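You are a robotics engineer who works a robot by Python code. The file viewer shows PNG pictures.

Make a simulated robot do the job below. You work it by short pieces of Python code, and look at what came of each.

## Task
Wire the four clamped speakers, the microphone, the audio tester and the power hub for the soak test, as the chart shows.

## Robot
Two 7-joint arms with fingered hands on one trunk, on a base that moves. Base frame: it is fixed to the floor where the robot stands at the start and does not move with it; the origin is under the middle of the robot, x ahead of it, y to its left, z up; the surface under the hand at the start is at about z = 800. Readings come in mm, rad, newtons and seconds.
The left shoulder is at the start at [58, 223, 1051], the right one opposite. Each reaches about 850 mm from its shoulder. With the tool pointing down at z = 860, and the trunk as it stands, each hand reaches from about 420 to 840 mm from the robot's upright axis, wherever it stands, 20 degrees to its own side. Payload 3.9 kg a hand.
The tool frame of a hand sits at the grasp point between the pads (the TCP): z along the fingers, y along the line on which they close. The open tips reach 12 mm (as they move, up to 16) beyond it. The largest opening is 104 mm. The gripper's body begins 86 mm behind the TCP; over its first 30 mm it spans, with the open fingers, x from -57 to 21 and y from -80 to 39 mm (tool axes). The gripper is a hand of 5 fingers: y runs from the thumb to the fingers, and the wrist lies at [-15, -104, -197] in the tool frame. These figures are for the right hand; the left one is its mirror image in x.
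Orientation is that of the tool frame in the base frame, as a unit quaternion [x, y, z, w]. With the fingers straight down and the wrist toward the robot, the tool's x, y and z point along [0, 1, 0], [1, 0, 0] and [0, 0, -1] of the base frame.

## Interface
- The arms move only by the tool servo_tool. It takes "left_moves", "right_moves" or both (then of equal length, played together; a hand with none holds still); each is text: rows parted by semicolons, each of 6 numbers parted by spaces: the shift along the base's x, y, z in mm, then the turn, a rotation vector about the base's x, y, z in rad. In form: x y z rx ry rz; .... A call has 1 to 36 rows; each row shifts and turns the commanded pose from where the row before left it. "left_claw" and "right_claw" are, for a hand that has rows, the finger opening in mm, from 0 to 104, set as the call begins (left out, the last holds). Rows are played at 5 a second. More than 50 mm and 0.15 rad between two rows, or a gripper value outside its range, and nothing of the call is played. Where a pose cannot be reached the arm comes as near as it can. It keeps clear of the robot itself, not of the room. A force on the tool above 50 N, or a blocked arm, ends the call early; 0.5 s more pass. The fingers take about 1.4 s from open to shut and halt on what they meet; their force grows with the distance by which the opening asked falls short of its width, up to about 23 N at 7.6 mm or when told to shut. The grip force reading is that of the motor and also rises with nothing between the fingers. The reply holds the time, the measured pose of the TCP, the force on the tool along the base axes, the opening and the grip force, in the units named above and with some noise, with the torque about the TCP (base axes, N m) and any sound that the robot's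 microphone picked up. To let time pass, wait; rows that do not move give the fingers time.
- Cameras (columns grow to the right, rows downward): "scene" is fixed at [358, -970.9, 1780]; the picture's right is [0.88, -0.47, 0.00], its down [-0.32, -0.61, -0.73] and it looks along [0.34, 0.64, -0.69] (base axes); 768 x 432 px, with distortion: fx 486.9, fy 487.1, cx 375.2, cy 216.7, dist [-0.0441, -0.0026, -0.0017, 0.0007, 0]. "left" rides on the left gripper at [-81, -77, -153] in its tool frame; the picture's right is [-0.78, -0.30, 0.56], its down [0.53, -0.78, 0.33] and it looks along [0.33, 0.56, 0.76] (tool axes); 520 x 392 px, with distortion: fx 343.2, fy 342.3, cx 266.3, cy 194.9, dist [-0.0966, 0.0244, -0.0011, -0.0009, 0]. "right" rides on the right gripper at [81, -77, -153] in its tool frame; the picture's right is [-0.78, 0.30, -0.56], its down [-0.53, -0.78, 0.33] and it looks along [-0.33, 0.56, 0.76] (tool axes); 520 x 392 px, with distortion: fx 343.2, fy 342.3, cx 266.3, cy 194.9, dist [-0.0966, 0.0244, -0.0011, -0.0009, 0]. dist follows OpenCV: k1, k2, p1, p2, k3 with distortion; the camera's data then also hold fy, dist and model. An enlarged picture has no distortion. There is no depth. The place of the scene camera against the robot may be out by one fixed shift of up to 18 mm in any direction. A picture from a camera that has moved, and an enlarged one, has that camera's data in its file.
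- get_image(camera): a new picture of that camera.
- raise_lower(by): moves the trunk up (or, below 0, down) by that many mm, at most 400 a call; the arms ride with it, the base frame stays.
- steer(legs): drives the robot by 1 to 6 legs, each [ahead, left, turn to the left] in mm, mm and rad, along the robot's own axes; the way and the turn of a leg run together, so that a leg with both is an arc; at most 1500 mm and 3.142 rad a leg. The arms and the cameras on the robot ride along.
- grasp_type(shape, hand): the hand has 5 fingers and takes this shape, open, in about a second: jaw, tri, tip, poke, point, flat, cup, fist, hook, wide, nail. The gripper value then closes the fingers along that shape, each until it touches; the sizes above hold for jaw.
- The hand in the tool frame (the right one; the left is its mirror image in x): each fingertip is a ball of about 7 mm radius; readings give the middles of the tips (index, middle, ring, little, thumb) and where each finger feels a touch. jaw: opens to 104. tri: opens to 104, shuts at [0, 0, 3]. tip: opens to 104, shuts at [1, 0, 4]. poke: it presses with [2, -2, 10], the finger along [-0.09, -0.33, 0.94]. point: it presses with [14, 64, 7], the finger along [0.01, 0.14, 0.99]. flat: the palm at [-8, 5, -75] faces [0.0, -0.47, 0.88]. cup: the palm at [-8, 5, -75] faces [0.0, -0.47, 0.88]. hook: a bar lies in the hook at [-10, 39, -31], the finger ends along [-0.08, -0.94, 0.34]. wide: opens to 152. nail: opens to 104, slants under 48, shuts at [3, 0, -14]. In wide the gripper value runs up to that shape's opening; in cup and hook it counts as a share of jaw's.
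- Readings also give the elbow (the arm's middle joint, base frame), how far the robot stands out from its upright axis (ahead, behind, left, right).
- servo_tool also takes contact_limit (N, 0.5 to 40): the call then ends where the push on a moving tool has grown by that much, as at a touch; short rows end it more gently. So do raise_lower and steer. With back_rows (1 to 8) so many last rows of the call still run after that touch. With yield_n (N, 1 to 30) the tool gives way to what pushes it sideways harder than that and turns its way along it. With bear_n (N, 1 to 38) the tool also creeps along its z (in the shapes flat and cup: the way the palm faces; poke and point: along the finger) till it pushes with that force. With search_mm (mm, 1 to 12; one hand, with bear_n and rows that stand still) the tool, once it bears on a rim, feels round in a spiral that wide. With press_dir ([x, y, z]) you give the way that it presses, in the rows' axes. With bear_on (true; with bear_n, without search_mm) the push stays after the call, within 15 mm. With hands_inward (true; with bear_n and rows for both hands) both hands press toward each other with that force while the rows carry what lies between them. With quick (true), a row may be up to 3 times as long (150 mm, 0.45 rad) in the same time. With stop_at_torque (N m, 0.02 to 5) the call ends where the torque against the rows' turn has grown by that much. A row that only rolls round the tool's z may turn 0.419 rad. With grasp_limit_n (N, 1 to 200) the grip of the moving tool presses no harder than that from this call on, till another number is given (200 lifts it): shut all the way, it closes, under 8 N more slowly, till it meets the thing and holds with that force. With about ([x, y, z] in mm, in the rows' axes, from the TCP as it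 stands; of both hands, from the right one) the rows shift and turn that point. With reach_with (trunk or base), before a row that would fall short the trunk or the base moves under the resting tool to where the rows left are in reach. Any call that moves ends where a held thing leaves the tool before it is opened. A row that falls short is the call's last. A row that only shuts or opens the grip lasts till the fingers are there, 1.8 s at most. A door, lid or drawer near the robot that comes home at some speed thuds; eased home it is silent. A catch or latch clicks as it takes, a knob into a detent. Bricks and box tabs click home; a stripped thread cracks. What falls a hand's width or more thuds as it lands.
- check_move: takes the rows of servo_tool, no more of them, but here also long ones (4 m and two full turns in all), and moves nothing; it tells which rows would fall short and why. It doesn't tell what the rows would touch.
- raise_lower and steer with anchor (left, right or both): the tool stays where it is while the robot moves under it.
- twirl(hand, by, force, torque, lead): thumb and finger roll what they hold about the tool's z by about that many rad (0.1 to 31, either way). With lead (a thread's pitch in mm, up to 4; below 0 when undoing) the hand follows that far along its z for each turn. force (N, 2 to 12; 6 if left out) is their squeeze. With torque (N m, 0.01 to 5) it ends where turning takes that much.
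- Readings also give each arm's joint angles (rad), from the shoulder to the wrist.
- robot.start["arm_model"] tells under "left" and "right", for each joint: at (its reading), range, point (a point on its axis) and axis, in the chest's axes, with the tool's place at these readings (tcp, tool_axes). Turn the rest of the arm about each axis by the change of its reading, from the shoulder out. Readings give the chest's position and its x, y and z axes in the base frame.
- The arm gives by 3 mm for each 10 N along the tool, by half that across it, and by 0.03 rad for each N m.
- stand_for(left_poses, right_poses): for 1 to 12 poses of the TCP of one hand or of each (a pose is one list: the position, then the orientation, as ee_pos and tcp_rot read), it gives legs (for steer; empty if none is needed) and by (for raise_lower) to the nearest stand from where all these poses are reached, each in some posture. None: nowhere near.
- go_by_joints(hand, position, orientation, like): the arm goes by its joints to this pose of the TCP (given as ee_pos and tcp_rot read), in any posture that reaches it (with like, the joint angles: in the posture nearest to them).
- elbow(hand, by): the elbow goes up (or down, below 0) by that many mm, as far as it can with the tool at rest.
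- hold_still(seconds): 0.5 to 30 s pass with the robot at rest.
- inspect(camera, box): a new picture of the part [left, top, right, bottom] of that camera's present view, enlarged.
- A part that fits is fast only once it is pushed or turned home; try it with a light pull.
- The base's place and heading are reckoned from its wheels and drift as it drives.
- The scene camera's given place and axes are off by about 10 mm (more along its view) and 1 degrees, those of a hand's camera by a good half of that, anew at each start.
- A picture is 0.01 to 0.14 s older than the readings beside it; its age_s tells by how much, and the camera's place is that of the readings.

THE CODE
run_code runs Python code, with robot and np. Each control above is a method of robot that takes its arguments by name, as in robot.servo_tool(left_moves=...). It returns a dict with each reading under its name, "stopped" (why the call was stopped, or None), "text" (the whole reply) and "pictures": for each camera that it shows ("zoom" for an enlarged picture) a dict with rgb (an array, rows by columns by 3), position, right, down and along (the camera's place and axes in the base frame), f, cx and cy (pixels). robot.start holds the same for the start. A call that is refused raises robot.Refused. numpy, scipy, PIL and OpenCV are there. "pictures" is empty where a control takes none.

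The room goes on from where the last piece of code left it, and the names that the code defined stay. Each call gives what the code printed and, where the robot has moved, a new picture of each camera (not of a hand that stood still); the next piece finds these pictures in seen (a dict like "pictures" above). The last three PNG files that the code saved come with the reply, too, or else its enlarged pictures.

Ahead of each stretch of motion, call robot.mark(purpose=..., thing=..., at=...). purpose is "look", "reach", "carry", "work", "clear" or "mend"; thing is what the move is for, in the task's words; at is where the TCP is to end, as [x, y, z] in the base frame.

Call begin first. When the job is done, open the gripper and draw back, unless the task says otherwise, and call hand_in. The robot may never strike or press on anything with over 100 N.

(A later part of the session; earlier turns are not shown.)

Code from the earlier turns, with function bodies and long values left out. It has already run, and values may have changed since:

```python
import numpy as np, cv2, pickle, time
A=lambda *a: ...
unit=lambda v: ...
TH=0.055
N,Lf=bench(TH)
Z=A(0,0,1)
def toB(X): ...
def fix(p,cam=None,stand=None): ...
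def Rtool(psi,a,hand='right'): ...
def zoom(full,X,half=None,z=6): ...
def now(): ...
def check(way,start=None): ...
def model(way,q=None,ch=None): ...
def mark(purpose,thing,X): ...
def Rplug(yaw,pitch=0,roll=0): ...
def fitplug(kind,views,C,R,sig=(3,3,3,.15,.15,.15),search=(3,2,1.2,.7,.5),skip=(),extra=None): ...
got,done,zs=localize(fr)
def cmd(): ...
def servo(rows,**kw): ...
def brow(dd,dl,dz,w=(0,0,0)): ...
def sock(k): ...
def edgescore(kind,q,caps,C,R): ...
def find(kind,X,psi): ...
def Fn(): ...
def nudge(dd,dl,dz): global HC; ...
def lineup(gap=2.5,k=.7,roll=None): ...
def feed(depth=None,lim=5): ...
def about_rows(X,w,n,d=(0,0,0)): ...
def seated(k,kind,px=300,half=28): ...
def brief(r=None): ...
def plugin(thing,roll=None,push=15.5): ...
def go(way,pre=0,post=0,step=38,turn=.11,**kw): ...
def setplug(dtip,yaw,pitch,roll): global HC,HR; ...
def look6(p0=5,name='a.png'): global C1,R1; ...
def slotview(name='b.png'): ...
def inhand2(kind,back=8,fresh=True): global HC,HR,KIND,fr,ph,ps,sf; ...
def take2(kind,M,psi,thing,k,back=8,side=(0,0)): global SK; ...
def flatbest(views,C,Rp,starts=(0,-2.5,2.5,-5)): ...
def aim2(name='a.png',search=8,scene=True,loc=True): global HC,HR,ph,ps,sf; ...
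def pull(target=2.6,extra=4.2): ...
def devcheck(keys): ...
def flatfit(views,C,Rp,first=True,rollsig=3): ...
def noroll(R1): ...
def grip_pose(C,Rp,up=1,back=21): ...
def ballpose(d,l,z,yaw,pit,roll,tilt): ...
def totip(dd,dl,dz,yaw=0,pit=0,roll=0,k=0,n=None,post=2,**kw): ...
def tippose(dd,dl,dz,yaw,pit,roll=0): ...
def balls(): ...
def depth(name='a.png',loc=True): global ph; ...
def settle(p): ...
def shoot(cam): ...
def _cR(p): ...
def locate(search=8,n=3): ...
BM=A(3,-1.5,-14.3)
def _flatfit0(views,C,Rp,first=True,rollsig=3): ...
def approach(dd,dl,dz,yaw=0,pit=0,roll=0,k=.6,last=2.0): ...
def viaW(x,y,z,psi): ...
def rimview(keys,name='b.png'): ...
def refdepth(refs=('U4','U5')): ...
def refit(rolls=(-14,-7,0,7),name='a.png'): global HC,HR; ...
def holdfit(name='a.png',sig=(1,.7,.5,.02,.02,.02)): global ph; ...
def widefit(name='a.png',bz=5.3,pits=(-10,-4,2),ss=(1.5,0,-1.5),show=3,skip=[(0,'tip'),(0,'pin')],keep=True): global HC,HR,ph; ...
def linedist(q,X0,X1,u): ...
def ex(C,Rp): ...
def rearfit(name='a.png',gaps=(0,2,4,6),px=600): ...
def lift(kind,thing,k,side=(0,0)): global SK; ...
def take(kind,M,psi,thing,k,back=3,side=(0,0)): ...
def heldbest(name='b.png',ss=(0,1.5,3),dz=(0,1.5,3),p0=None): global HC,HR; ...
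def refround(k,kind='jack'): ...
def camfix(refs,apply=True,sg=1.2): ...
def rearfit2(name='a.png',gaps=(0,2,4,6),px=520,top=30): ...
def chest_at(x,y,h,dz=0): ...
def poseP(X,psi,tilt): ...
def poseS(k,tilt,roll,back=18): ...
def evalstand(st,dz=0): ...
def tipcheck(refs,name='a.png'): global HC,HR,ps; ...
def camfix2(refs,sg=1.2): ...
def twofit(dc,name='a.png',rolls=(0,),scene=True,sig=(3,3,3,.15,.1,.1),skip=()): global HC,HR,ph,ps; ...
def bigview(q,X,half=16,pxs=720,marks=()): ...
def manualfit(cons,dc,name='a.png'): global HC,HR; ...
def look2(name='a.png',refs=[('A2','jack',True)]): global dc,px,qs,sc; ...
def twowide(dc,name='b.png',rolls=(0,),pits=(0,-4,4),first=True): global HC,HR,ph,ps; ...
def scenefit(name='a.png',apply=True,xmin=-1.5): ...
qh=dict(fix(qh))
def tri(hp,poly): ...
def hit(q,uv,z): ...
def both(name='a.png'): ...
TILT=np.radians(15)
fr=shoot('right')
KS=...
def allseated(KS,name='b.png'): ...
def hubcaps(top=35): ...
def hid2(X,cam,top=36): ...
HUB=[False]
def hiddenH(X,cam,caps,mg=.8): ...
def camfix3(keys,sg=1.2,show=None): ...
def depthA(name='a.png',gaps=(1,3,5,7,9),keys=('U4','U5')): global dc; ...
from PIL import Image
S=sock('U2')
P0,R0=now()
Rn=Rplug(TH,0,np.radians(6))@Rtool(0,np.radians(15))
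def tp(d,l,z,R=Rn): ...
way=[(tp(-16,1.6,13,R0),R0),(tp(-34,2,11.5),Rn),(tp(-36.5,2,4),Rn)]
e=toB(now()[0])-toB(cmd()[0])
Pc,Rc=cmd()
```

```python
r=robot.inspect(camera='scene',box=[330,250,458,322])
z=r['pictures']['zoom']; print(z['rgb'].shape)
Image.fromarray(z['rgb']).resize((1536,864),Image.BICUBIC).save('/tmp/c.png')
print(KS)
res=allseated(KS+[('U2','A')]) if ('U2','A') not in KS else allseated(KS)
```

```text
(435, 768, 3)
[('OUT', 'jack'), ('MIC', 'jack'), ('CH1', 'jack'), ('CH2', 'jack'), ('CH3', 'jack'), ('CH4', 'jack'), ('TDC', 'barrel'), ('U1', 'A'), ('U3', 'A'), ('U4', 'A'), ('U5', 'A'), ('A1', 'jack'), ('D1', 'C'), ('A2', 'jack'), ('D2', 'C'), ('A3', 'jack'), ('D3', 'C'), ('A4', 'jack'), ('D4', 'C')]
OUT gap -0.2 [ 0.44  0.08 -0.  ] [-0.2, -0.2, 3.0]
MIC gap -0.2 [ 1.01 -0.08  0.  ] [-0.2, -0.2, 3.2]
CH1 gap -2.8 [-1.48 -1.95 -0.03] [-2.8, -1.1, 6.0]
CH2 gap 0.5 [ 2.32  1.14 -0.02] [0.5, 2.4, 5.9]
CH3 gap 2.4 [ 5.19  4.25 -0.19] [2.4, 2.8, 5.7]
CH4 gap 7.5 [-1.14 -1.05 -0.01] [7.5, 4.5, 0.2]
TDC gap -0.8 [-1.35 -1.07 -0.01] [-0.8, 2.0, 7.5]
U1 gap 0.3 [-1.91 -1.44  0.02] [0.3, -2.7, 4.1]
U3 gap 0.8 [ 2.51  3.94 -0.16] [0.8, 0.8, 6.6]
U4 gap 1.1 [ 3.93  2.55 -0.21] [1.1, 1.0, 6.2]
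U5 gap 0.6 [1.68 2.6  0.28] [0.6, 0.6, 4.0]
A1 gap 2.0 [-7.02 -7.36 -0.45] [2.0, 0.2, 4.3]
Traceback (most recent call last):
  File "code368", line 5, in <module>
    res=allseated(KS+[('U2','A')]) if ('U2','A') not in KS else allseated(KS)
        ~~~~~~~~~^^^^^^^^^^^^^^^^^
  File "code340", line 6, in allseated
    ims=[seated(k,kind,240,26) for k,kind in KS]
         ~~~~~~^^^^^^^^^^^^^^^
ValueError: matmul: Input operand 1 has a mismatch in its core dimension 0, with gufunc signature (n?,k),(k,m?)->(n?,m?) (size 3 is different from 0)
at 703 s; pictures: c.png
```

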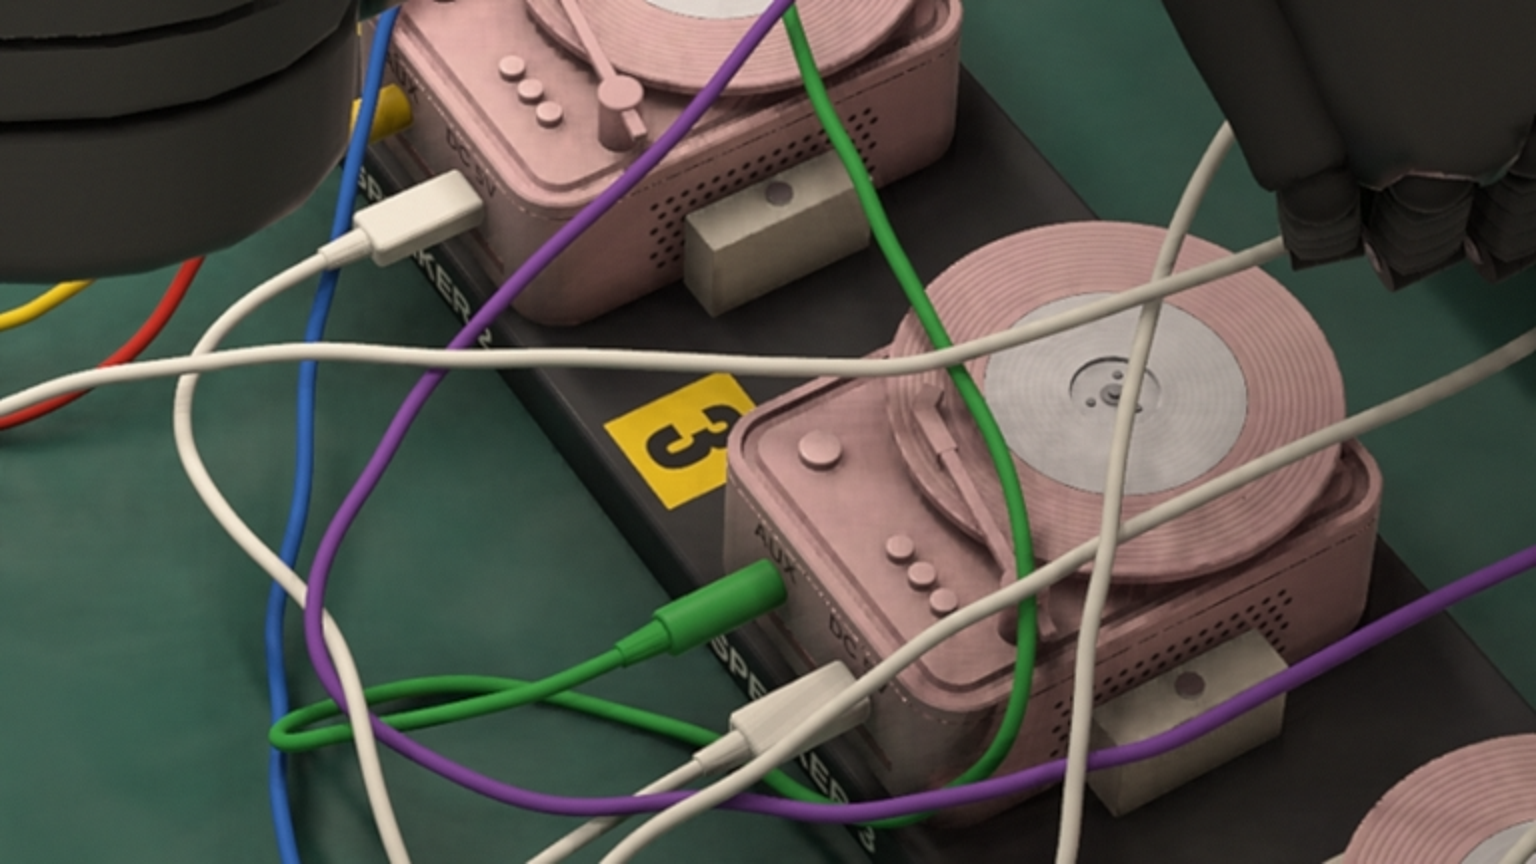

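```python
HUB[0]=False
ims=[seated(k,kind,480,26) for k,kind in [('A3','jack'),('A4','jack'),('D3','C')]]
print(type(ims[0]))
try:
    Image.fromarray(np.hstack([np.asarray(i) for i in ims])).save('/tmp/c.png')
except Exception as e: print(e)
q=fix(zoom(fr if False else robot.get_image(camera='scene')['pictures']['scene'],sock('A3')-N*10,z=8)) if False else None
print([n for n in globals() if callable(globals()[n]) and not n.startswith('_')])
```

```text
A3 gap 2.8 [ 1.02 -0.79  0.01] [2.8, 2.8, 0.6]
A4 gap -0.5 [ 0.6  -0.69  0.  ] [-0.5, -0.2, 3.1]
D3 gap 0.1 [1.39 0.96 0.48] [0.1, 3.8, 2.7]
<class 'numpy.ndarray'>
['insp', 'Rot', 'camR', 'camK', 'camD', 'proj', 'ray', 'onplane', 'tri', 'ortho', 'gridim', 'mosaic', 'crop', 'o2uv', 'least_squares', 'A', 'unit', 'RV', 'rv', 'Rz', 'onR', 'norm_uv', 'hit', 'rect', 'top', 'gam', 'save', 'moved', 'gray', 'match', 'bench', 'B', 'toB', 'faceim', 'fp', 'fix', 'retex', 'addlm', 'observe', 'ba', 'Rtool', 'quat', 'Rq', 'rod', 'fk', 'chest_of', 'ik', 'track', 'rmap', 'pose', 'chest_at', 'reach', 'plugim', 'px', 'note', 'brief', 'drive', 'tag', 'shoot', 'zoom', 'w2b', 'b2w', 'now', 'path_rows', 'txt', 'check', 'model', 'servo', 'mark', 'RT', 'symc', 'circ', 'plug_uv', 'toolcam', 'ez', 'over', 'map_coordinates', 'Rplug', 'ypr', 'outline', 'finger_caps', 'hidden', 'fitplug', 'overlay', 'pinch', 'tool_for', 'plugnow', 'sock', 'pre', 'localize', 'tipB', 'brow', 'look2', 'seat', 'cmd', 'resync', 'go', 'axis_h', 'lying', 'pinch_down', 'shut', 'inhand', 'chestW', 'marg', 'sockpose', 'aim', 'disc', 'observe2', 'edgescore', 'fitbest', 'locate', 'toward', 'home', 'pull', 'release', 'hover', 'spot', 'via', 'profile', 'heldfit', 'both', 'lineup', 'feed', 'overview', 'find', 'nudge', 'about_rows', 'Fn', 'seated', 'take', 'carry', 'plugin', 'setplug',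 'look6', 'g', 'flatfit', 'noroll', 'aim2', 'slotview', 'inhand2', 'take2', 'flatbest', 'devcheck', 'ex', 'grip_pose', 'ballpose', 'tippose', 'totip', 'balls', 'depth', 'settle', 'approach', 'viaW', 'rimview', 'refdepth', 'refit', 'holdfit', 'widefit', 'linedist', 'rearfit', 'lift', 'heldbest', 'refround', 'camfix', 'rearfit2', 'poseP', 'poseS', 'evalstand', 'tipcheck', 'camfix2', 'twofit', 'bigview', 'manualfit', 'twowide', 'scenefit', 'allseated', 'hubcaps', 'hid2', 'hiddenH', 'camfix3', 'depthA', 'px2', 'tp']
at 703 s; pictures: c.png
```

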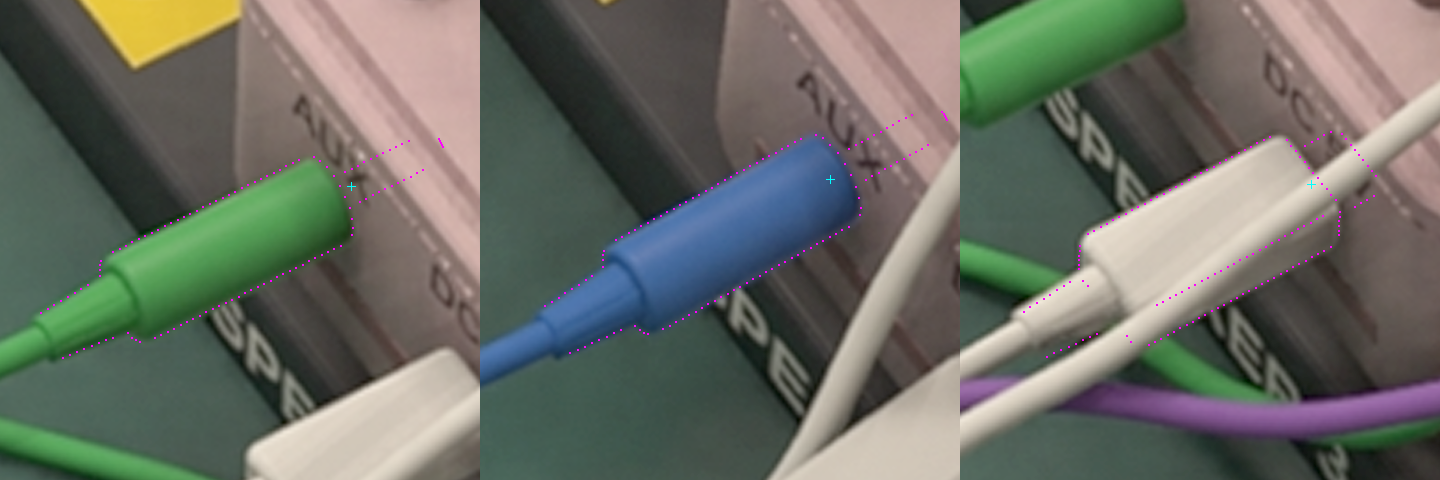

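```python
SK='A3'; KIND='jack'; TILT=np.radians(15) if TILT<1 else 15
S3=sock('A3')
Ra=Rplug(TH,0,np.radians(-8))@Rtool(0,np.radians(15))
def ta(d,l,z,R=Ra): return S3+N*d+Lf*l+Z*z-R@BM
Pc,Rc=cmd()
hov=ta(-40,0,72)
way=[(Pc+N*0.5+Z*14,Rc),(Pc-N*12+Z*40,Rc),(ta(-15,0,118),Ra),(hov,Ra)]
print(check(way+[(ta(-36,0,2),Ra),(ta(-24,0,2),Ra)],cmd()))
try: print(model(way+[(ta(-36,0,2),Ra),(ta(-24,0,2),Ra)]))
except Exception as e: print(e)
Image.fromarray(seen['scene']['rgb']).save('/tmp/c.png')
```

```text
every row is in reach
right fingertips at the last pose, as now bent (base frame): [[697.0, -400.0, 850.0], [674.0, -388.0, 889.0], [656.0, -385.0, 891.0], [643.0, -384.0, 893.0], [695.0, -385.0, 849.0]]
   [ 859. -398.  930.] [ 0.71  1.82 -1.25  1.37 -1.87  1.25 -0.72] err 0.0 margin 0.75 elbow [ 546. -457. 1259.]
   [ 847. -399.  956.] [ 0.31  1.96 -1.02  1.45 -1.69  1.12 -0.68] err 0.0 margin 0.61 elbow [ 543. -439. 1313.]
   [ 707. -378.  951.] [ 0.03  2.15 -0.95  2.06 -1.87  1.24 -0.08] err 0.0 margin 0.41 elbow [ 535. -400. 1374.]
   [ 682. -379.  905.] [-0.11  2.07 -0.92  2.1  -1.97  1.21  0.1 ] err 0.0 margin 0.41 elbow [ 557. -388. 1348.]
   [ 686. -379.  835.] [-0.26  1.85 -0.81  1.96 -2.09  1.25  0.15] err 0.0 margin 0.55 elbow [ 579. -397. 1277.]
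   [ 698. -379.  835.] [-0.28  1.85 -0.78  1.92 -2.08  1.25  0.11] err 0.0 margin 0.59 elbow [ 580. -396. 1276.]
[(array([ 0.71,  1.82, -1.25,  1.37, -1.87,  1.25, -0.72]), np.float64(5.206971654594551e-13), np.float64(0.7478465971307586), array([[ 230.11, -222.82, 1208.29],
       [ 289.36, -259.15, 1208.15],
       [ 362.59, -322.02, 1226.48],
       [ 546.19, -457.  , 1259.16],
       [ 632.59, -428.5 , 1220.53],
       [ 790.49, -336.3 , 1126.37],
       [ 802.61, -364.47, 1080.75]])), (array([ 0.31,  1.96, -1.02,  1.45, -1.69,  1.12, -0.68]), np.float64(5.380600752045417e-13), np.float64(0.60923411784446), array([[ 230.11, -222.82, 1208.29],
       [ 289.36, -259.15, 1208.15],
       [ 361.39, -315.95, 1243.33],
       [ 542.61, -439.48, 1313.3 ],
       [ 626.8 , -415.1 , 1267.61],
       [ 777.99, -336.64, 1152.37],
       [ 790.12, -364.81, 1106.75]])), (array([ 0.03,  2.15, -0.95,  2.06, -1.87,  1.24, -0.08]), np.float64(2.1276119720957086e-13), np.float64(0.41267254070444714), array([[ 230.11, -222.82, 1208.29],
       [ 289.36, -259.15, 1208.15],
       [ 358.89, -302.94, 1262.01],
       [ 535.03, -399.62, 1374.36],
       [ 580.6 , -360.87, 1295.68],
       [ 637.03, -267.43, 1121.37],
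       [ 649.45, -305.78, 1084.  ]])), (array([-0.11,  2.07, -0.92,  2.1 , -1.97,  1.21,  0.1 ]), np.float64(2.299503561011842e-13), np.float64(0.414033250263353), array([[ 230.11, -222.82, 1208.29],
       [ 289.36, -259.15, 1208.15],
       [ 365.96, -299.33, 1254.73],
       [ 556.65, -388.32, 1348.07],
       [ 587.61, -353.01, 1261.09],
       [ 612.04, -268.11, 1075.37],
       [ 624.45, -306.46, 1038.  ]])), (array([-0.26,  1.85, -0.81,  1.96, -2.09,  1.25,  0.15]), np.float64(4.984262285721907e-13), np.float64(0.5528116979446678), array([[ 230.11, -222.82, 1208.29],
       [ 289.36, -259.15, 1208.15],
       [ 373.79, -302.2 , 1234.06],
       [ 579.2 , -396.68, 1277.34],
       [ 603.96, -359.45, 1189.19],
       [ 616.04, -268.  , 1005.37],
       [ 628.45, -306.35,  968.  ]])), (array([-0.28,  1.85, -0.78,  1.92, -2.08,  1.25,  0.11]), np.float64(6.173497279879307e-13), np.float64(0.594107466836006), array([[ 230.11, -222.82, 1208.29],
       [ 289.36, -259.15, 1208.15],
       [ 374.03, -302.  , 1233.59],
       [ 579.98, -395.77, 1275.86],
       [ 608.31, -358.89, 1188.64],
       [ 628.03, -267.68, 1005.37],
       [ 640.45, -306.02,  968.  ]]))]
at 703 s; pictures: scene, c.png
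```

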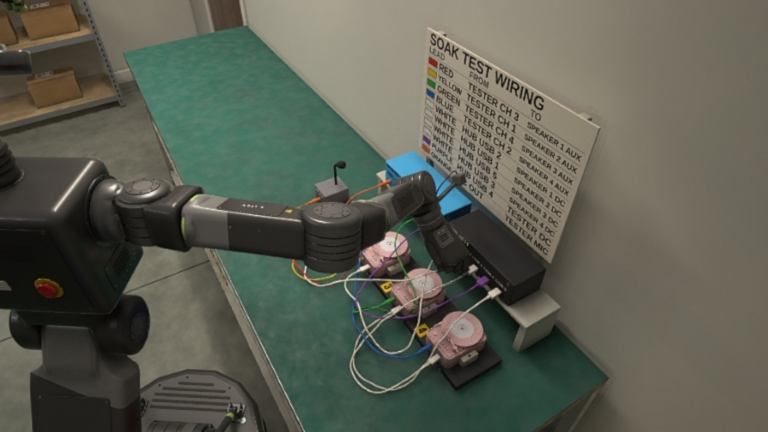

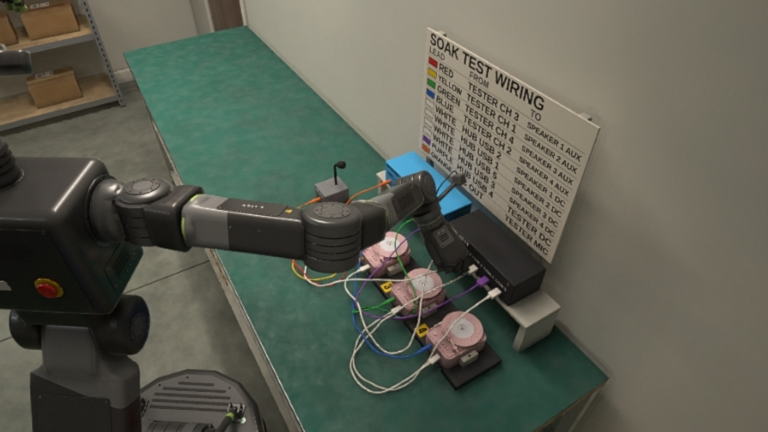

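```python
mark('clear','white lead in hub USB 2',way[1][0])
servo([brow(1.5,0,0),brow(0,0,3),brow(0,0,10)],right_claw=13)
mark('mend','green lead plug in speaker 3 AUX',hov)
go(way[1:],post=1,step=34,right_claw=14)
locate(n=2)
print(balls().round(1))
q=zoom(fr,S3-N*35,z=2)
Image.fromarray(q['rgb']).resize((1040,784),Image.BICUBIC).save('/tmp/a.png')
r=robot.inspect(camera='scene',box=[330,250,458,322])
Image.fromarray(r['pictures']['zoom']['rgb']).resize((1536,864),Image.BICUBIC).save('/tmp/c.png')
```

```text
t 703.7  tcpB [ 839.1 -442.4  929.6] F [-0.2, 0.9, 0.0] w 14.2 gf 0.1 touch None
t 705.9  tcpB [ 661.1 -414.   904.3] F [0.6, 1.0, -0.5] w 14.8 gf 0.1 touch None
   settled by [-1.2 -0.4 -0.4]
 landmarks ['dsc3', 'dsc4', 'sp3', 'sp4'] (0.13, []) ex [ 0.1 -0.7  0.4  1.3 -0.2 -0.1] st [-8.27 -0.65 23.79]
[-41.   -2.8  71.1]
at 706 s; pictures: scene, right, a.png, c.png
```

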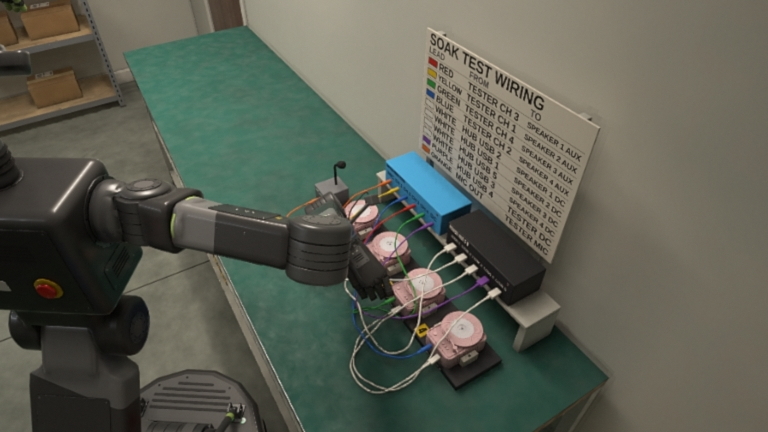

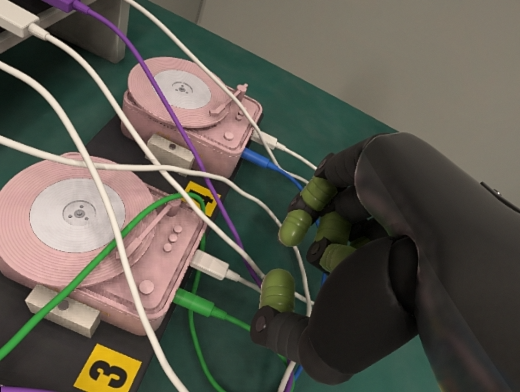

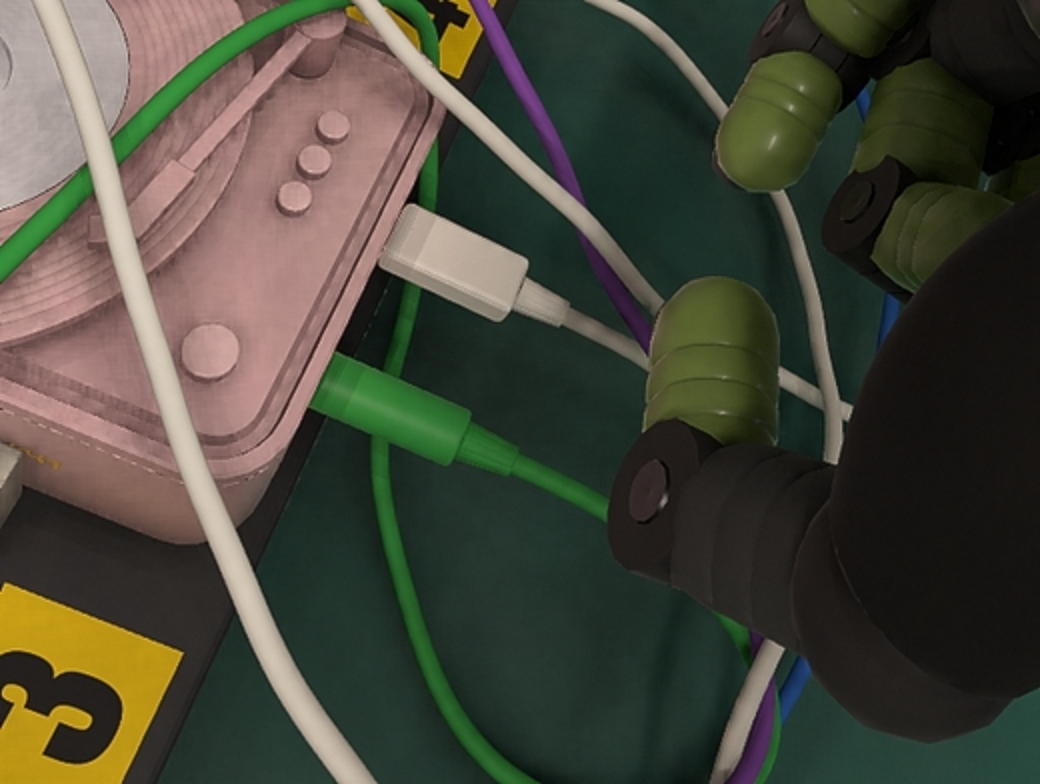

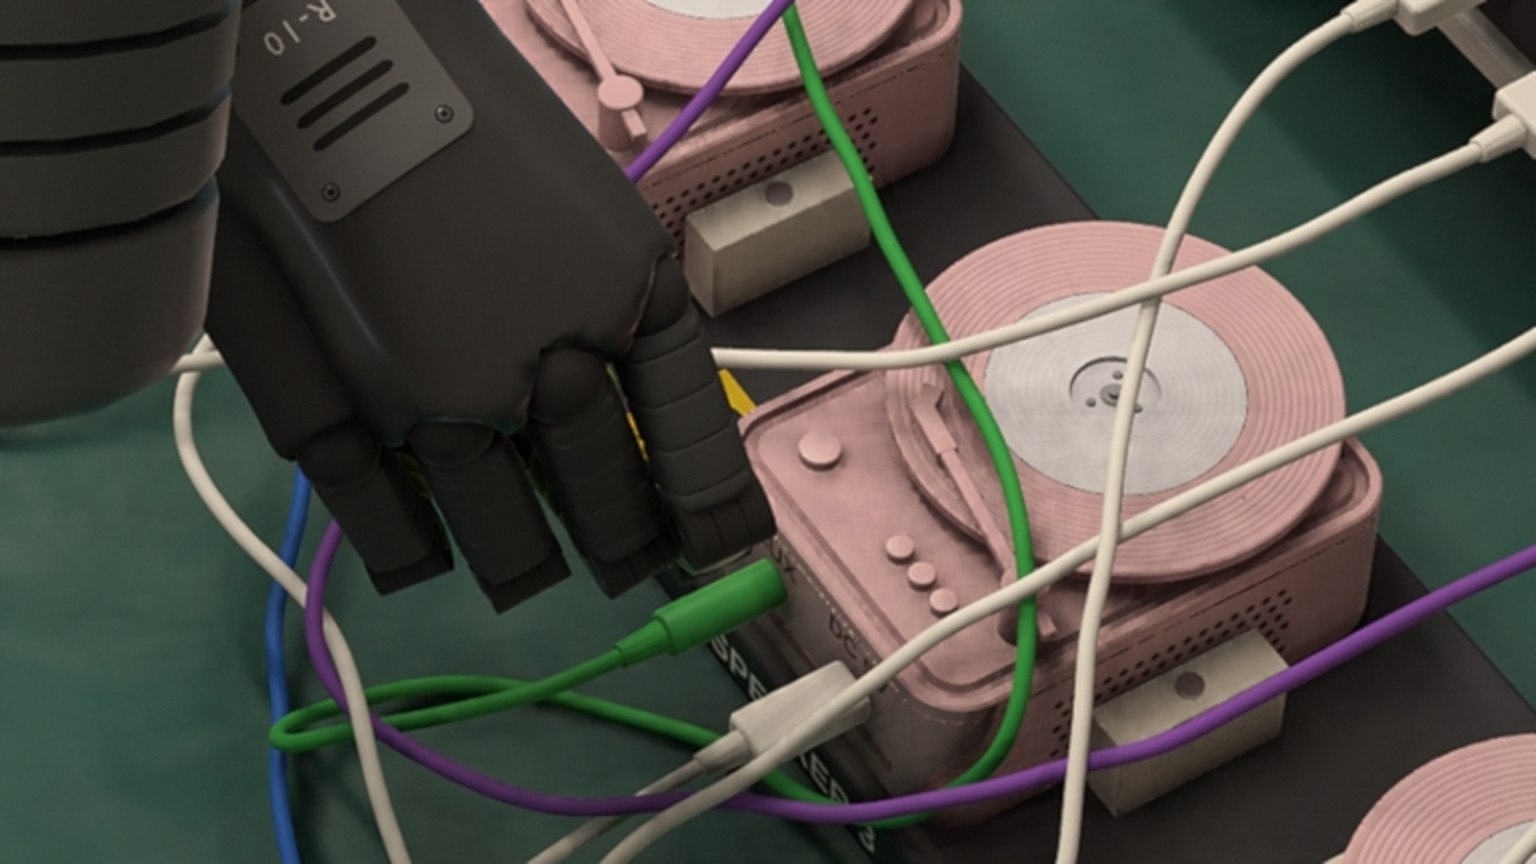

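```python
zs=fix(r['pictures']['zoom']); qh=fix(zoom(fr,S3-N*35,z=2))
def rayz(c,u,v):
    d=A(c['along'])+A(c['right'])*(u-c['cx'])/c['f']+A(c['down'])*(v-c['cy'])/c['f']; return A(c['position']),unit(d)
def polytri(hp,sp):
    sp=A(sp,)*[768/1536,435/864]
    t=np.linspace(0,len(sp)-1,400); S_=np.c_[np.interp(t,range(len(sp)),sp[:,0]),np.interp(t,range(len(sp)),sp[:,1])]
    for u,v in hp:
        o,d=rayz(qh,u/2,v/2); best=None
        for s in S_:
            o2,d2=rayz(zs,*s); n=np.cross(d,d2); dist=abs((o2-o)@n)/np.linalg.norm(n)
            if best is None or dist<best[0]:
                tt=np.cross(o2-o,d2)@n/(n@n); best=(dist,o+d*tt)
        print(round(best[0],1),(toB(best[1])-toB(S3)).round(0))
print('plug rear'); polytri([(460,438)],[(670,625),(660,632)])
print('U2'); polytri([(100,150),(170,420),(220,560),(290,700),(350,780)],[(1280,245),(1150,290),(950,355),(715,357),(450,362),(320,352),(200,362),(100,380),(0,410)])
print('U3'); polytri([(370,10),(440,95),(530,175),(600,240),(655,305)],[(1345,430),(1120,535),(950,625),(850,700),(770,760),(650,825),(600,864)])
print('purple'); polytri([(485,10),(545,130),(590,245),(640,345)],[(1300,665),(1090,765),(850,815),(600,805),(450,770),(370,720),(315,600)])
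K2=[k for k in KS+[('U2','A')] if k[0][0] in 'OMCTU']
allseated(K2)
```

```text
Traceback (most recent call last):
  File "code372", line 1, in <module>
    zs=fix(r['pictures']['zoom']); qh=fix(zoom(fr,S3-N*35,z=2))
KeyError: 'cam'
at 706 s; pictures: none, as the robot has not moved
```

```python
print(fr.keys())
zs=dict(r['pictures']['zoom']); zs['cam']='scene'; 
try: zs=fix(zs)
except Exception as e: print('fix',repr(e))
qh=fix(zoom(fr,S3-N*35,z=2))
def rayz(c,u,v):
    d=A(c['along'])+A(c['right'])*(u-c['cx'])/c['f']+A(c['down'])*(v-c['cy'])/c['f']; return A(c['position']),unit(d)
def polytri(hp,sp):
    sp=np.array(sp,float)*[768/1536,435/864]
    t=np.linspace(0,len(sp)-1,400); S_=np.c_[np.interp(t,range(len(sp)),sp[:,0]),np.interp(t,range(len(sp)),sp[:,1])]
    for u,v in hp:
        o,d=rayz(qh,u/2,v/2); best=None
        for s in S_:
            o2,d2=rayz(zs,*s); n=np.cross(d,d2); dist=abs((o2-o)@n)/np.linalg.norm(n)
            if best is None or dist<best[0]:
                tt=np.cross(o2-o,d2)@n/(n@n); best=(dist,o+d*tt)
        print(round(best[0],1),(toB(best[1])-toB(S3)).round(0))
print('plug rear'); polytri([(460,438)],[(670,625),(660,632)])
print('U2'); polytri([(100,150),(170,420),(220,560),(290,700),(350,780)],[(1280,245),(1150,290),(950,355),(715,357),(450,362),(320,352),(200,362),(100,380),(0,410)])
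print('U3'); polytri([(370,10),(440,95),(530,175),(600,240),(655,305)],[(1345,430),(1120,535),(950,625),(850,700),(770,760),(650,825),(600,864)])
print('purple'); polytri([(485,10),(545,130),(590,245),(640,345)],[(1300,665),(1090,765),(850,815),(600,805),(450,770),(370,720),(315,600)])
K2=[k for k in KS+[('U2','A')] if k[0][0] in 'OMCTU']
allseated(K2)
```

```text
dict_keys(['position', 'right', 'down', 'along', 'f', 'cx', 'cy', 'fy', 'dist', 'model', 'age_s', 'rgb', 'cam', 'stand', 'shot'])
plug rear
0.0 [-26.   5.  -7.]
U2
0.1 [42.  5. 37.]
0.2 [16. 31. 25.]
0.2 [ 2. 43. 20.]
0.3 [-14.  55.  18.]
0.5 [-25.  61.  18.]
U3
0.0 [ 20. -44.  28.]
0.0 [  3. -40.  18.]
0.0 [-18. -39.   8.]
0.1 [-36. -38.   1.]
0.1 [-52. -34.  -7.]
purple
0.3 [  2. -69.  10.]
0.3 [-19. -56.  -0.]
0.1 [-36. -40.  -6.]
0.2 [-52. -26.  -9.]
OUT gap 3.7 [ 0.56 -0.23  0.  ] [3.7, -0.5, 3.1]
MIC gap -0.2 [ 0.92 -0.07  0.  ] [-0.2, -0.2, 3.5]
CH1 gap -0.2 [ 0.74 -0.39  0.  ] [-0.2, -0.2, 2.5]
CH2 gap -0.1 [ 1.36  0.89 -0.01] [-0.1, -0.1, 3.3]
CH3 gap -0.2 [ 0.09  0.03 -0.  ] [-0.2, -0.2, 2.1]
CH4 gap -0.2 [ 1.06  0.78 -0.01] [-0.2, -0.2, 3.0]
TDC gap 0.9 [-0.13  0.78  0.  ] [0.9, 0.8, 2.8]
U1 gap 0.5 [1.06 1.25 0.29] [0.5, 0.5, 6.5]
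U3 gap 0.8 [2.73 3.45 0.28] [0.8, 0.8, 5.5]
U4 gap 1.0 [ 3.86  2.63 -0.19] [1.0, 1.0, 4.3]
U5 gap 0.6 [1.67 2.61 0.28] [0.6, 0.6, 4.3]
U2 gap -0.2 [2.25 1.14 0.64] [-0.2, -0.2, 5.4]
at 706 s; pictures: b.png
```

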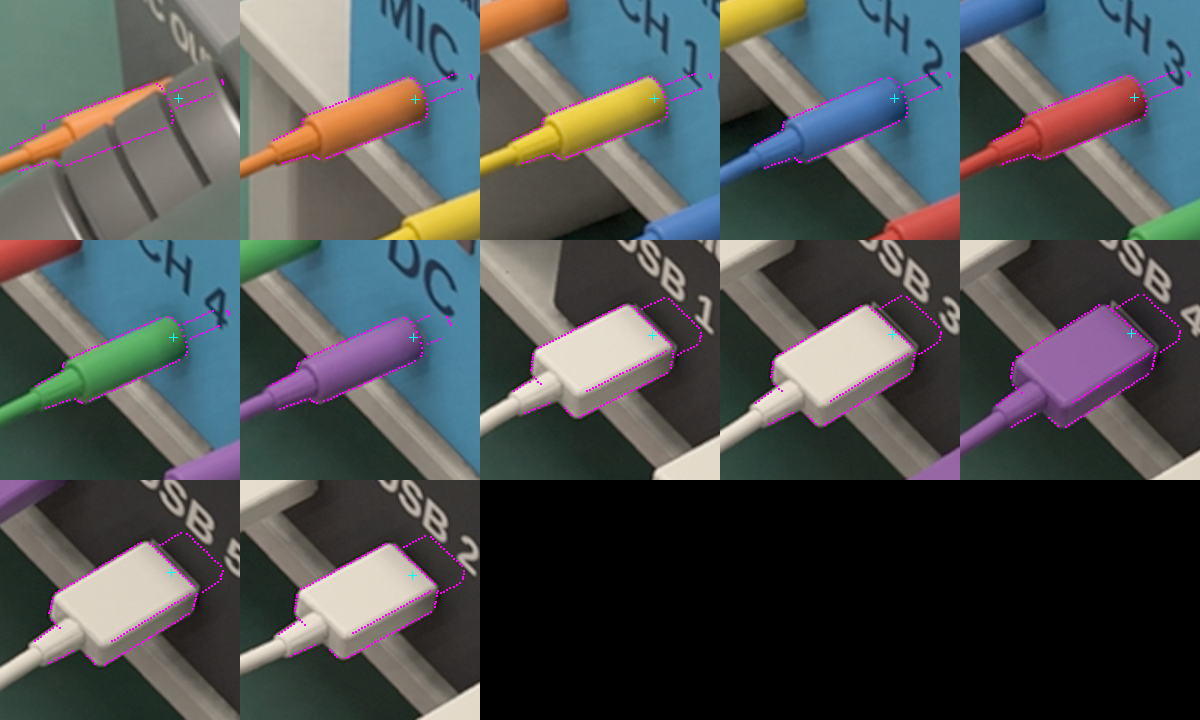

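```python
print('cmd-meas',toB(cmd()[0]-now()[0]).round(1))
tgt=ta(-37,0.5,3)
mark('mend','green lead plug in speaker 3 AUX',tgt)
go([(ta(-38,0.5,22),Ra),(tgt,Ra)],post=1,step=18,right_claw=12)
locate(n=2)
print(balls().round(1),'cmd-meas',toB(cmd()[0]-now()[0]).round(1))
try: rearfit2(name='a.png',gaps=(0,2,3.3,5),top=24)
except Exception as e: print(repr(e))
Image.fromarray(seated('A3','jack',480,26)).save('/tmp/c.png')
```

```text
cmd-meas [1.4 2.1 0.9]
t 707.2  tcpB [ 665.1 -415.1  836. ] F [-0.1, 0.1, -0.4] w 12.2 gf 0.1 touch None
   settled by [-2.9  0.1 -0.9]
 landmarks ['dsc3', 'dsc4', 'l3', 'sp3'] (0.27, []) ex [-0.5 -0.3 -0.5 -0.4 -0.8  0.4] st [-7.88 -0.57 23.79]
[-38.1  -1.5   2.3] cmd-meas [1.5 2.  0.8]
 front [-2.1 -2.3  0.3] ypr [-0.4 -0.1 -0. ] balls [-38.1  -1.5   2.3] [(2.5, -2.1), (2.4, -3.4), (2.2, -6.2), (1.7, -0.8)]
A3 gap 2.9 [ 0.55  0.23 -0.  ] [2.9, 5.0, -0.7]
at 707 s; pictures: scene, right, a.png, c.png
```

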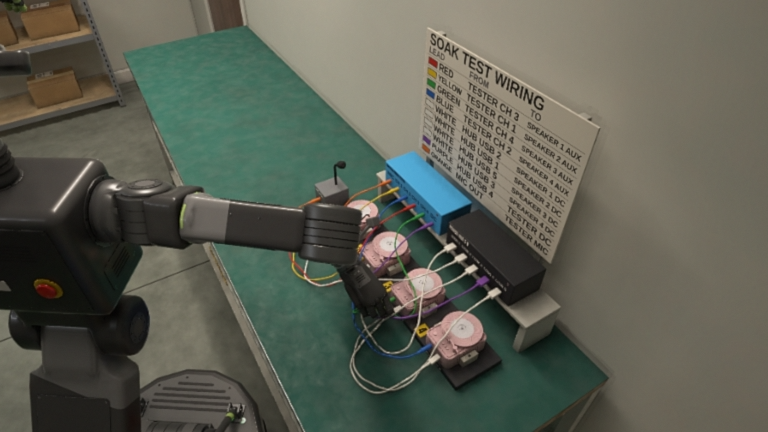

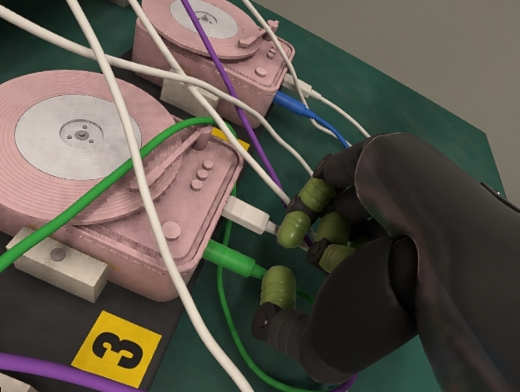

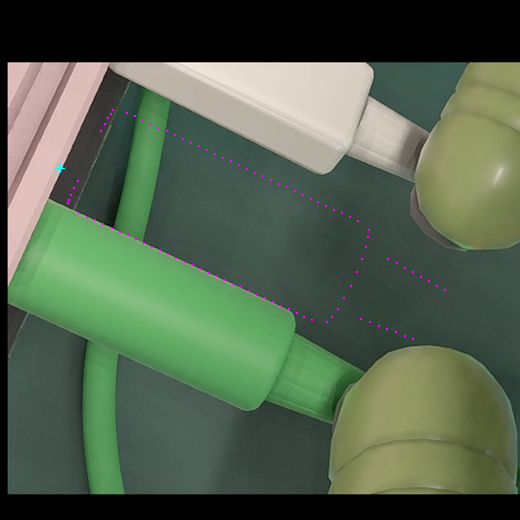

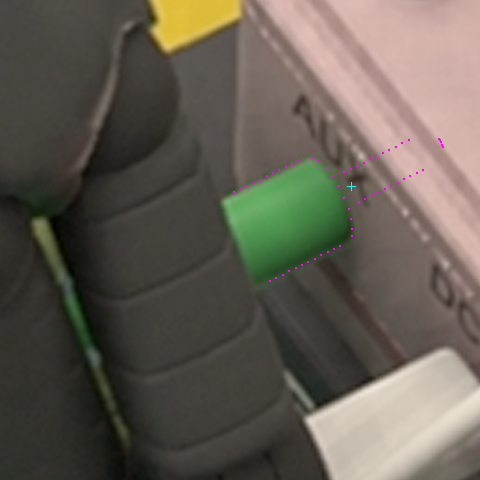

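```python
import cv2
from PIL import ImageDraw
def projz(c,X):
    V=X-A(c['position']); z=V@A(c['along']); return np.stack([c['cx']+c['f']*(V@A(c['right']))/z,c['cy']+c['f']*(V@A(c['down']))/z],-1)
def facer(c,k,s=8,l0=40,l1=-60,z0=25,z1=-25,dd=0):
    S=sock(k); ls=np.arange(l0,l1,-1/s); zz=np.arange(z0,z1,-1/s)
    X=S+N*dd+ls[None,:,None]*Lf+zz[:,None,None]*Z
    uv=projz(c,X).astype(np.float32)
    im=cv2.remap(np.ascontiguousarray(c['rgb']),uv[...,0],uv[...,1],cv2.INTER_CUBIC)
    im=Image.fromarray((255*(im/255.)**.7).astype(np.uint8)); d=ImageDraw.Draw(im)
    for l in (0,-30):
        u,v=(l0-l)*s,z0*s; d.line([u-6,v,u+6,v],fill=(0,255,255)); d.line([u,v-6,u,v+6],fill=(0,255,255))
    return np.asarray(im)
sc=shoot('scene'); print(type(sc))
ims=[facer(fix(zoom(sc,sock(k)-Lf*10,z=6)),k) for k in ('A3','A4')]
ims.append(facer(zs,'A3'))
Image.fromarray(np.vstack(ims)).save('/tmp/c.png')
qh=fix(zoom(fr,S3-N*25-Lf*12,z=2.5))
im=Image.fromarray(qh['rgb']).resize((1040,784),Image.BICUBIC); d=ImageDraw.Draw(im)
for k in ('A3','D3'):
    for t in (0,13,26,36):
        u,v=projz(qh,sock(k)-N*t)*2+.5; d.line([u-6,v,u+6,v],fill=(0,255,255)); d.line([u,v-6,u,v+6],fill=(0,255,255))
im.save('/tmp/a.png')
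print([toB(sock(k)).round(1) for k in ('A1','A2','A3','A4','D3')])
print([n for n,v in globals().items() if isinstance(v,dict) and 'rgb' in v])
```

```text
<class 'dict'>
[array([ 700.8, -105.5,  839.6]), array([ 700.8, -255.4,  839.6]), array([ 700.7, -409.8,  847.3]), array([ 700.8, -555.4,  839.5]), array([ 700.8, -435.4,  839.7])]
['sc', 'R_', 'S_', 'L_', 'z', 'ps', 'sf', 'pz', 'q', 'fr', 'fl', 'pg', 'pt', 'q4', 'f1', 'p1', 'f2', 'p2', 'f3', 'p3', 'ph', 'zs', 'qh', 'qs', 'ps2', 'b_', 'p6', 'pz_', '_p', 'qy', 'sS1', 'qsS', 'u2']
at 707 s; pictures: c.png, a.png
```

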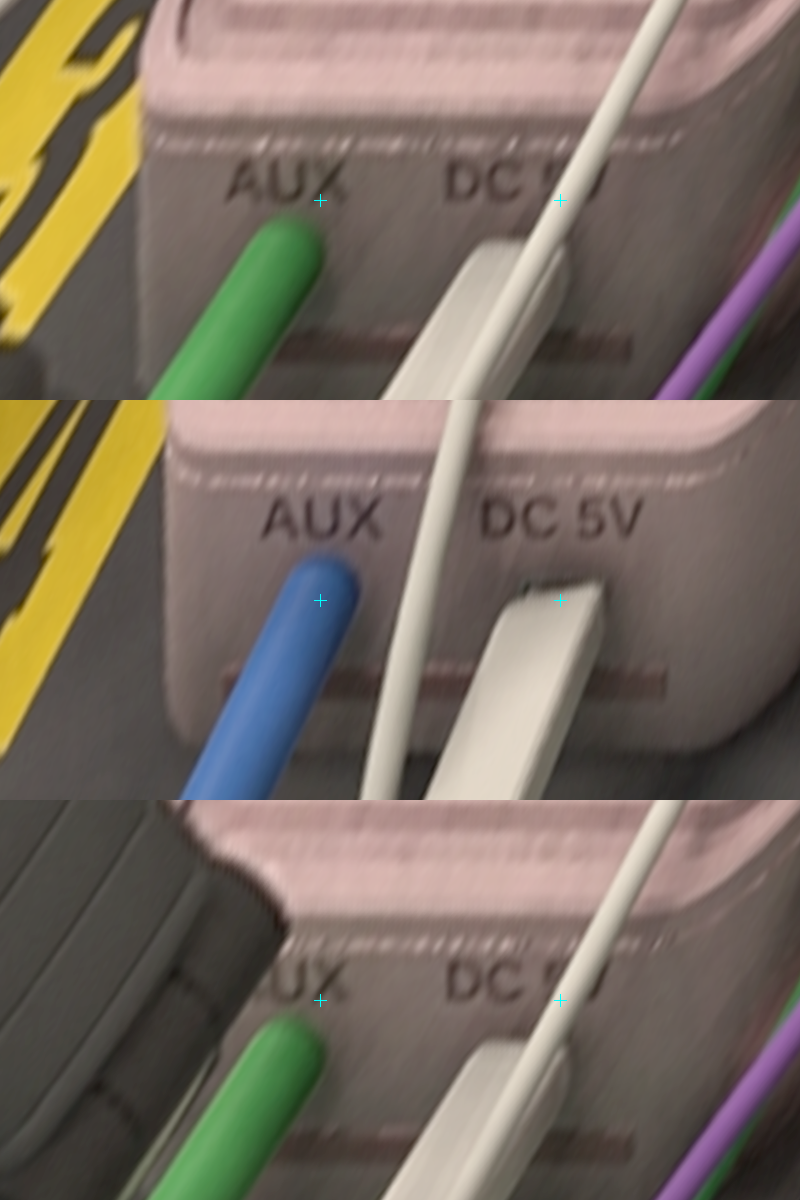

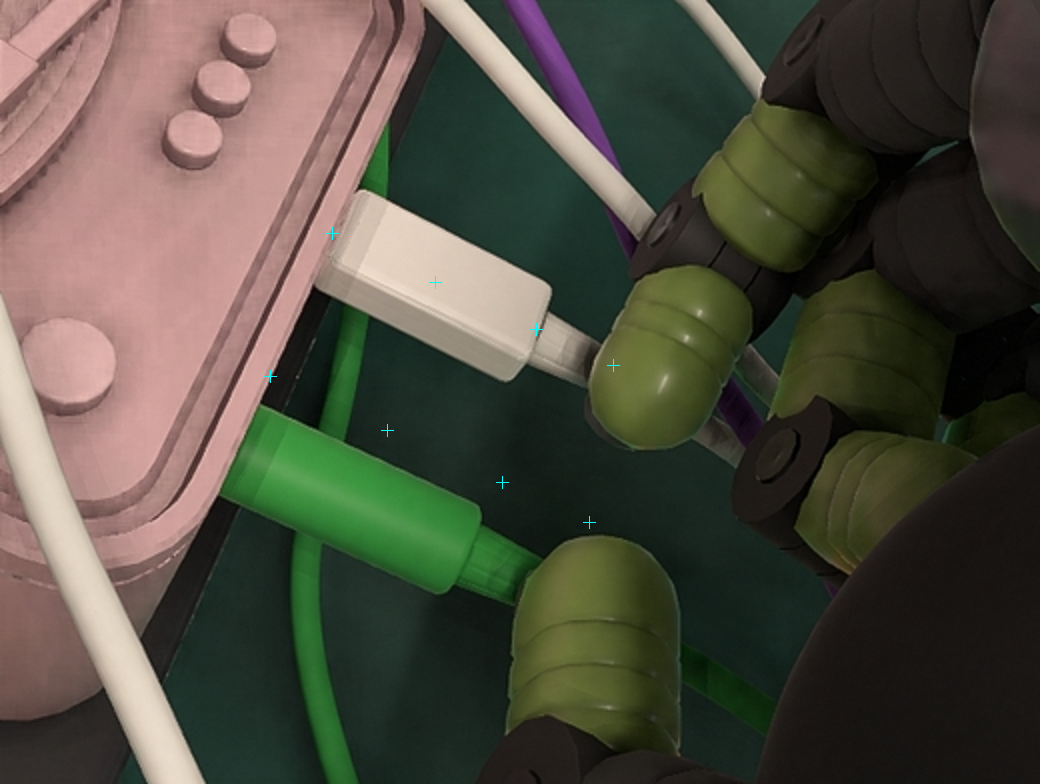

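```python
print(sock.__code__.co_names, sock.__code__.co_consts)
_sock0=sock
def sock(k):
    if k=='A3': return (_sock0('A2')+_sock0('A4'))/2
    return _sock0(k)
S3=sock('A3'); print(toB(S3).round(1))
ims=[seated(k,'jack',480,26) for k in ('A3','A4')]
Image.fromarray(np.hstack(ims)).save('/tmp/c.png')
rearfit2(name='a.png',gaps=(0,1.5,3.3),top=24)
# the earlier, unoccluded scene picture
for q_ in (z,):
    q2=dict(q_); q2['cam']='scene'; q2=fix(q2)
    out=[]
    for g_ in (0,1.5,3):
        Rp=Rplug(TH,0,0)
        def ex(C,Rp):
            X=C+Rp[:,0]*((S3-C)@N)-S3; return [X@Lf/.3,X[2]/.3]
        C,R1,inf=fitplug('jack',[(q2,[])],S3-N*g_,Rp,sig=(3,1.5,1.5,.05,.03,.1),search=(2,1.2,.7,.5),extra=ex,skip=[(0,'tip'),(0,'pin')])
        print(g_,(toB(C)-toB(S3)).round(1),round(edgescore('jack',q2,[],C,R1),1))
```

```text
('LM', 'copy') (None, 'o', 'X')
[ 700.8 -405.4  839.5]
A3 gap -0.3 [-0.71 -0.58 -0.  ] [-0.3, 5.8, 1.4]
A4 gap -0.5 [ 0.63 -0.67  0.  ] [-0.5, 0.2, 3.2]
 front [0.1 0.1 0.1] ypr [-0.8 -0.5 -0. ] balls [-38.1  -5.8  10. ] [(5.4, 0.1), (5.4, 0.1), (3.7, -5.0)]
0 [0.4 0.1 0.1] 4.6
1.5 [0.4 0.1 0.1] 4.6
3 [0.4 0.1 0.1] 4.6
at 707 s; pictures: c.png, a.png
```

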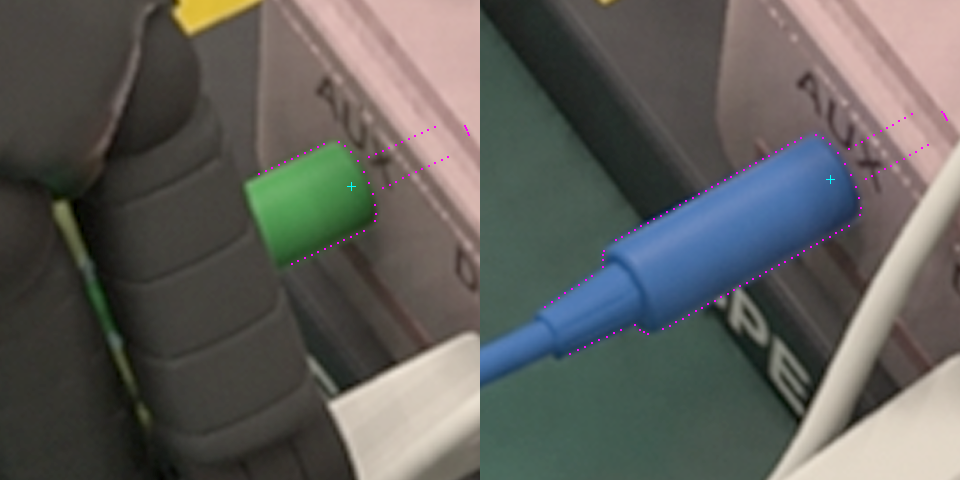

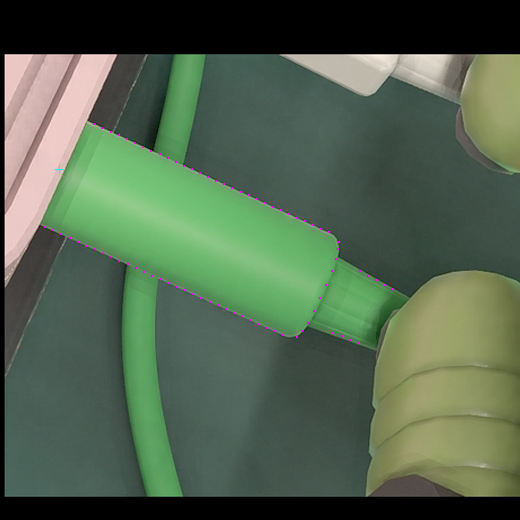

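```python
for k,_ in KS+[('U2','A')]: print(k,toB(sock(k)).round(1),end='; ')
print()
ims=[seated(k,kind,400,20) for k,kind in [('D4','C'),('D3','C'),('U1','A'),('U2','A'),('U3','A'),('U4','A'),('U5','A'),('TDC','barrel')]]
Image.fromarray(np.vstack([np.hstack(ims[:4]),np.hstack(ims[4:])])).save('/tmp/c.png')
sc=shoot('scene')
def raw(c,X,half=18,px_=400,z_=6):
    q=fix(zoom(c,X,z=z_)); o=A(q['position']); a=unit(X-o); r_=unit(np.cross(A(q['down']),a)); d_=np.cross(a,r_)
    g=np.linspace(-half,half,px_); P=X+g[None,:,None]*r_+g[:,None,None]*d_
    uv=projz(q,P).astype(np.float32); im=cv2.remap(np.ascontiguousarray(q['rgb']),uv[...,0],uv[...,1],cv2.INTER_CUBIC)
    return (255*(im/255.)**.7).astype(np.uint8)
ims=[raw(sc,sock(k)-N*8) for k in ('D4','D3','U1','U2','U3','U4','U5','TDC')]
Image.fromarray(np.vstack([np.hstack(ims[:4]),np.hstack(ims[4:])])).save('/tmp/b.png')
q=zoom(fr,sock('D4')-N*30,z=3); Image.fromarray(q['rgb']).resize((1040,784),Image.BICUBIC).save('/tmp/a.png')
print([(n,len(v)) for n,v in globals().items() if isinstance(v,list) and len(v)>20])
```

```text
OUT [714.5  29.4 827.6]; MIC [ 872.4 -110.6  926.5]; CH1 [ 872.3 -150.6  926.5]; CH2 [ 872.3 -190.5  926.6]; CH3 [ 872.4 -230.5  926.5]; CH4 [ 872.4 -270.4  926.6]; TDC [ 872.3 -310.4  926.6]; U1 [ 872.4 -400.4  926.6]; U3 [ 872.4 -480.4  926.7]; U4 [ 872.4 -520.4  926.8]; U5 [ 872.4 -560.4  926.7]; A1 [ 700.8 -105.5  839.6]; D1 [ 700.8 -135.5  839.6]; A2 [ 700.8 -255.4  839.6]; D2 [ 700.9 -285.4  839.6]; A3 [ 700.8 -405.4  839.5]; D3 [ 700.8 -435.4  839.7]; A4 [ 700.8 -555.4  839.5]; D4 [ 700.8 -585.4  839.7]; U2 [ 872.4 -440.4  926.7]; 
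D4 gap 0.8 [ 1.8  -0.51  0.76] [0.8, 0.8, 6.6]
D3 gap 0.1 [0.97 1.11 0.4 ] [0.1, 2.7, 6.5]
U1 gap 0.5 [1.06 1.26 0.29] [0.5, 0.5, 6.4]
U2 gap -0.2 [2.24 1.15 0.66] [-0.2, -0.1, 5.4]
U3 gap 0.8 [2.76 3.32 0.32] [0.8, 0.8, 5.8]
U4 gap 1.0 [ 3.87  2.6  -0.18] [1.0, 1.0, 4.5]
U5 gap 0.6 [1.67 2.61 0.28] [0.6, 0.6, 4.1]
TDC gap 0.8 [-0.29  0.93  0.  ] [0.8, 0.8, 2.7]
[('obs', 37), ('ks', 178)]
at 707 s; pictures: c.png, b.png, a.png
```

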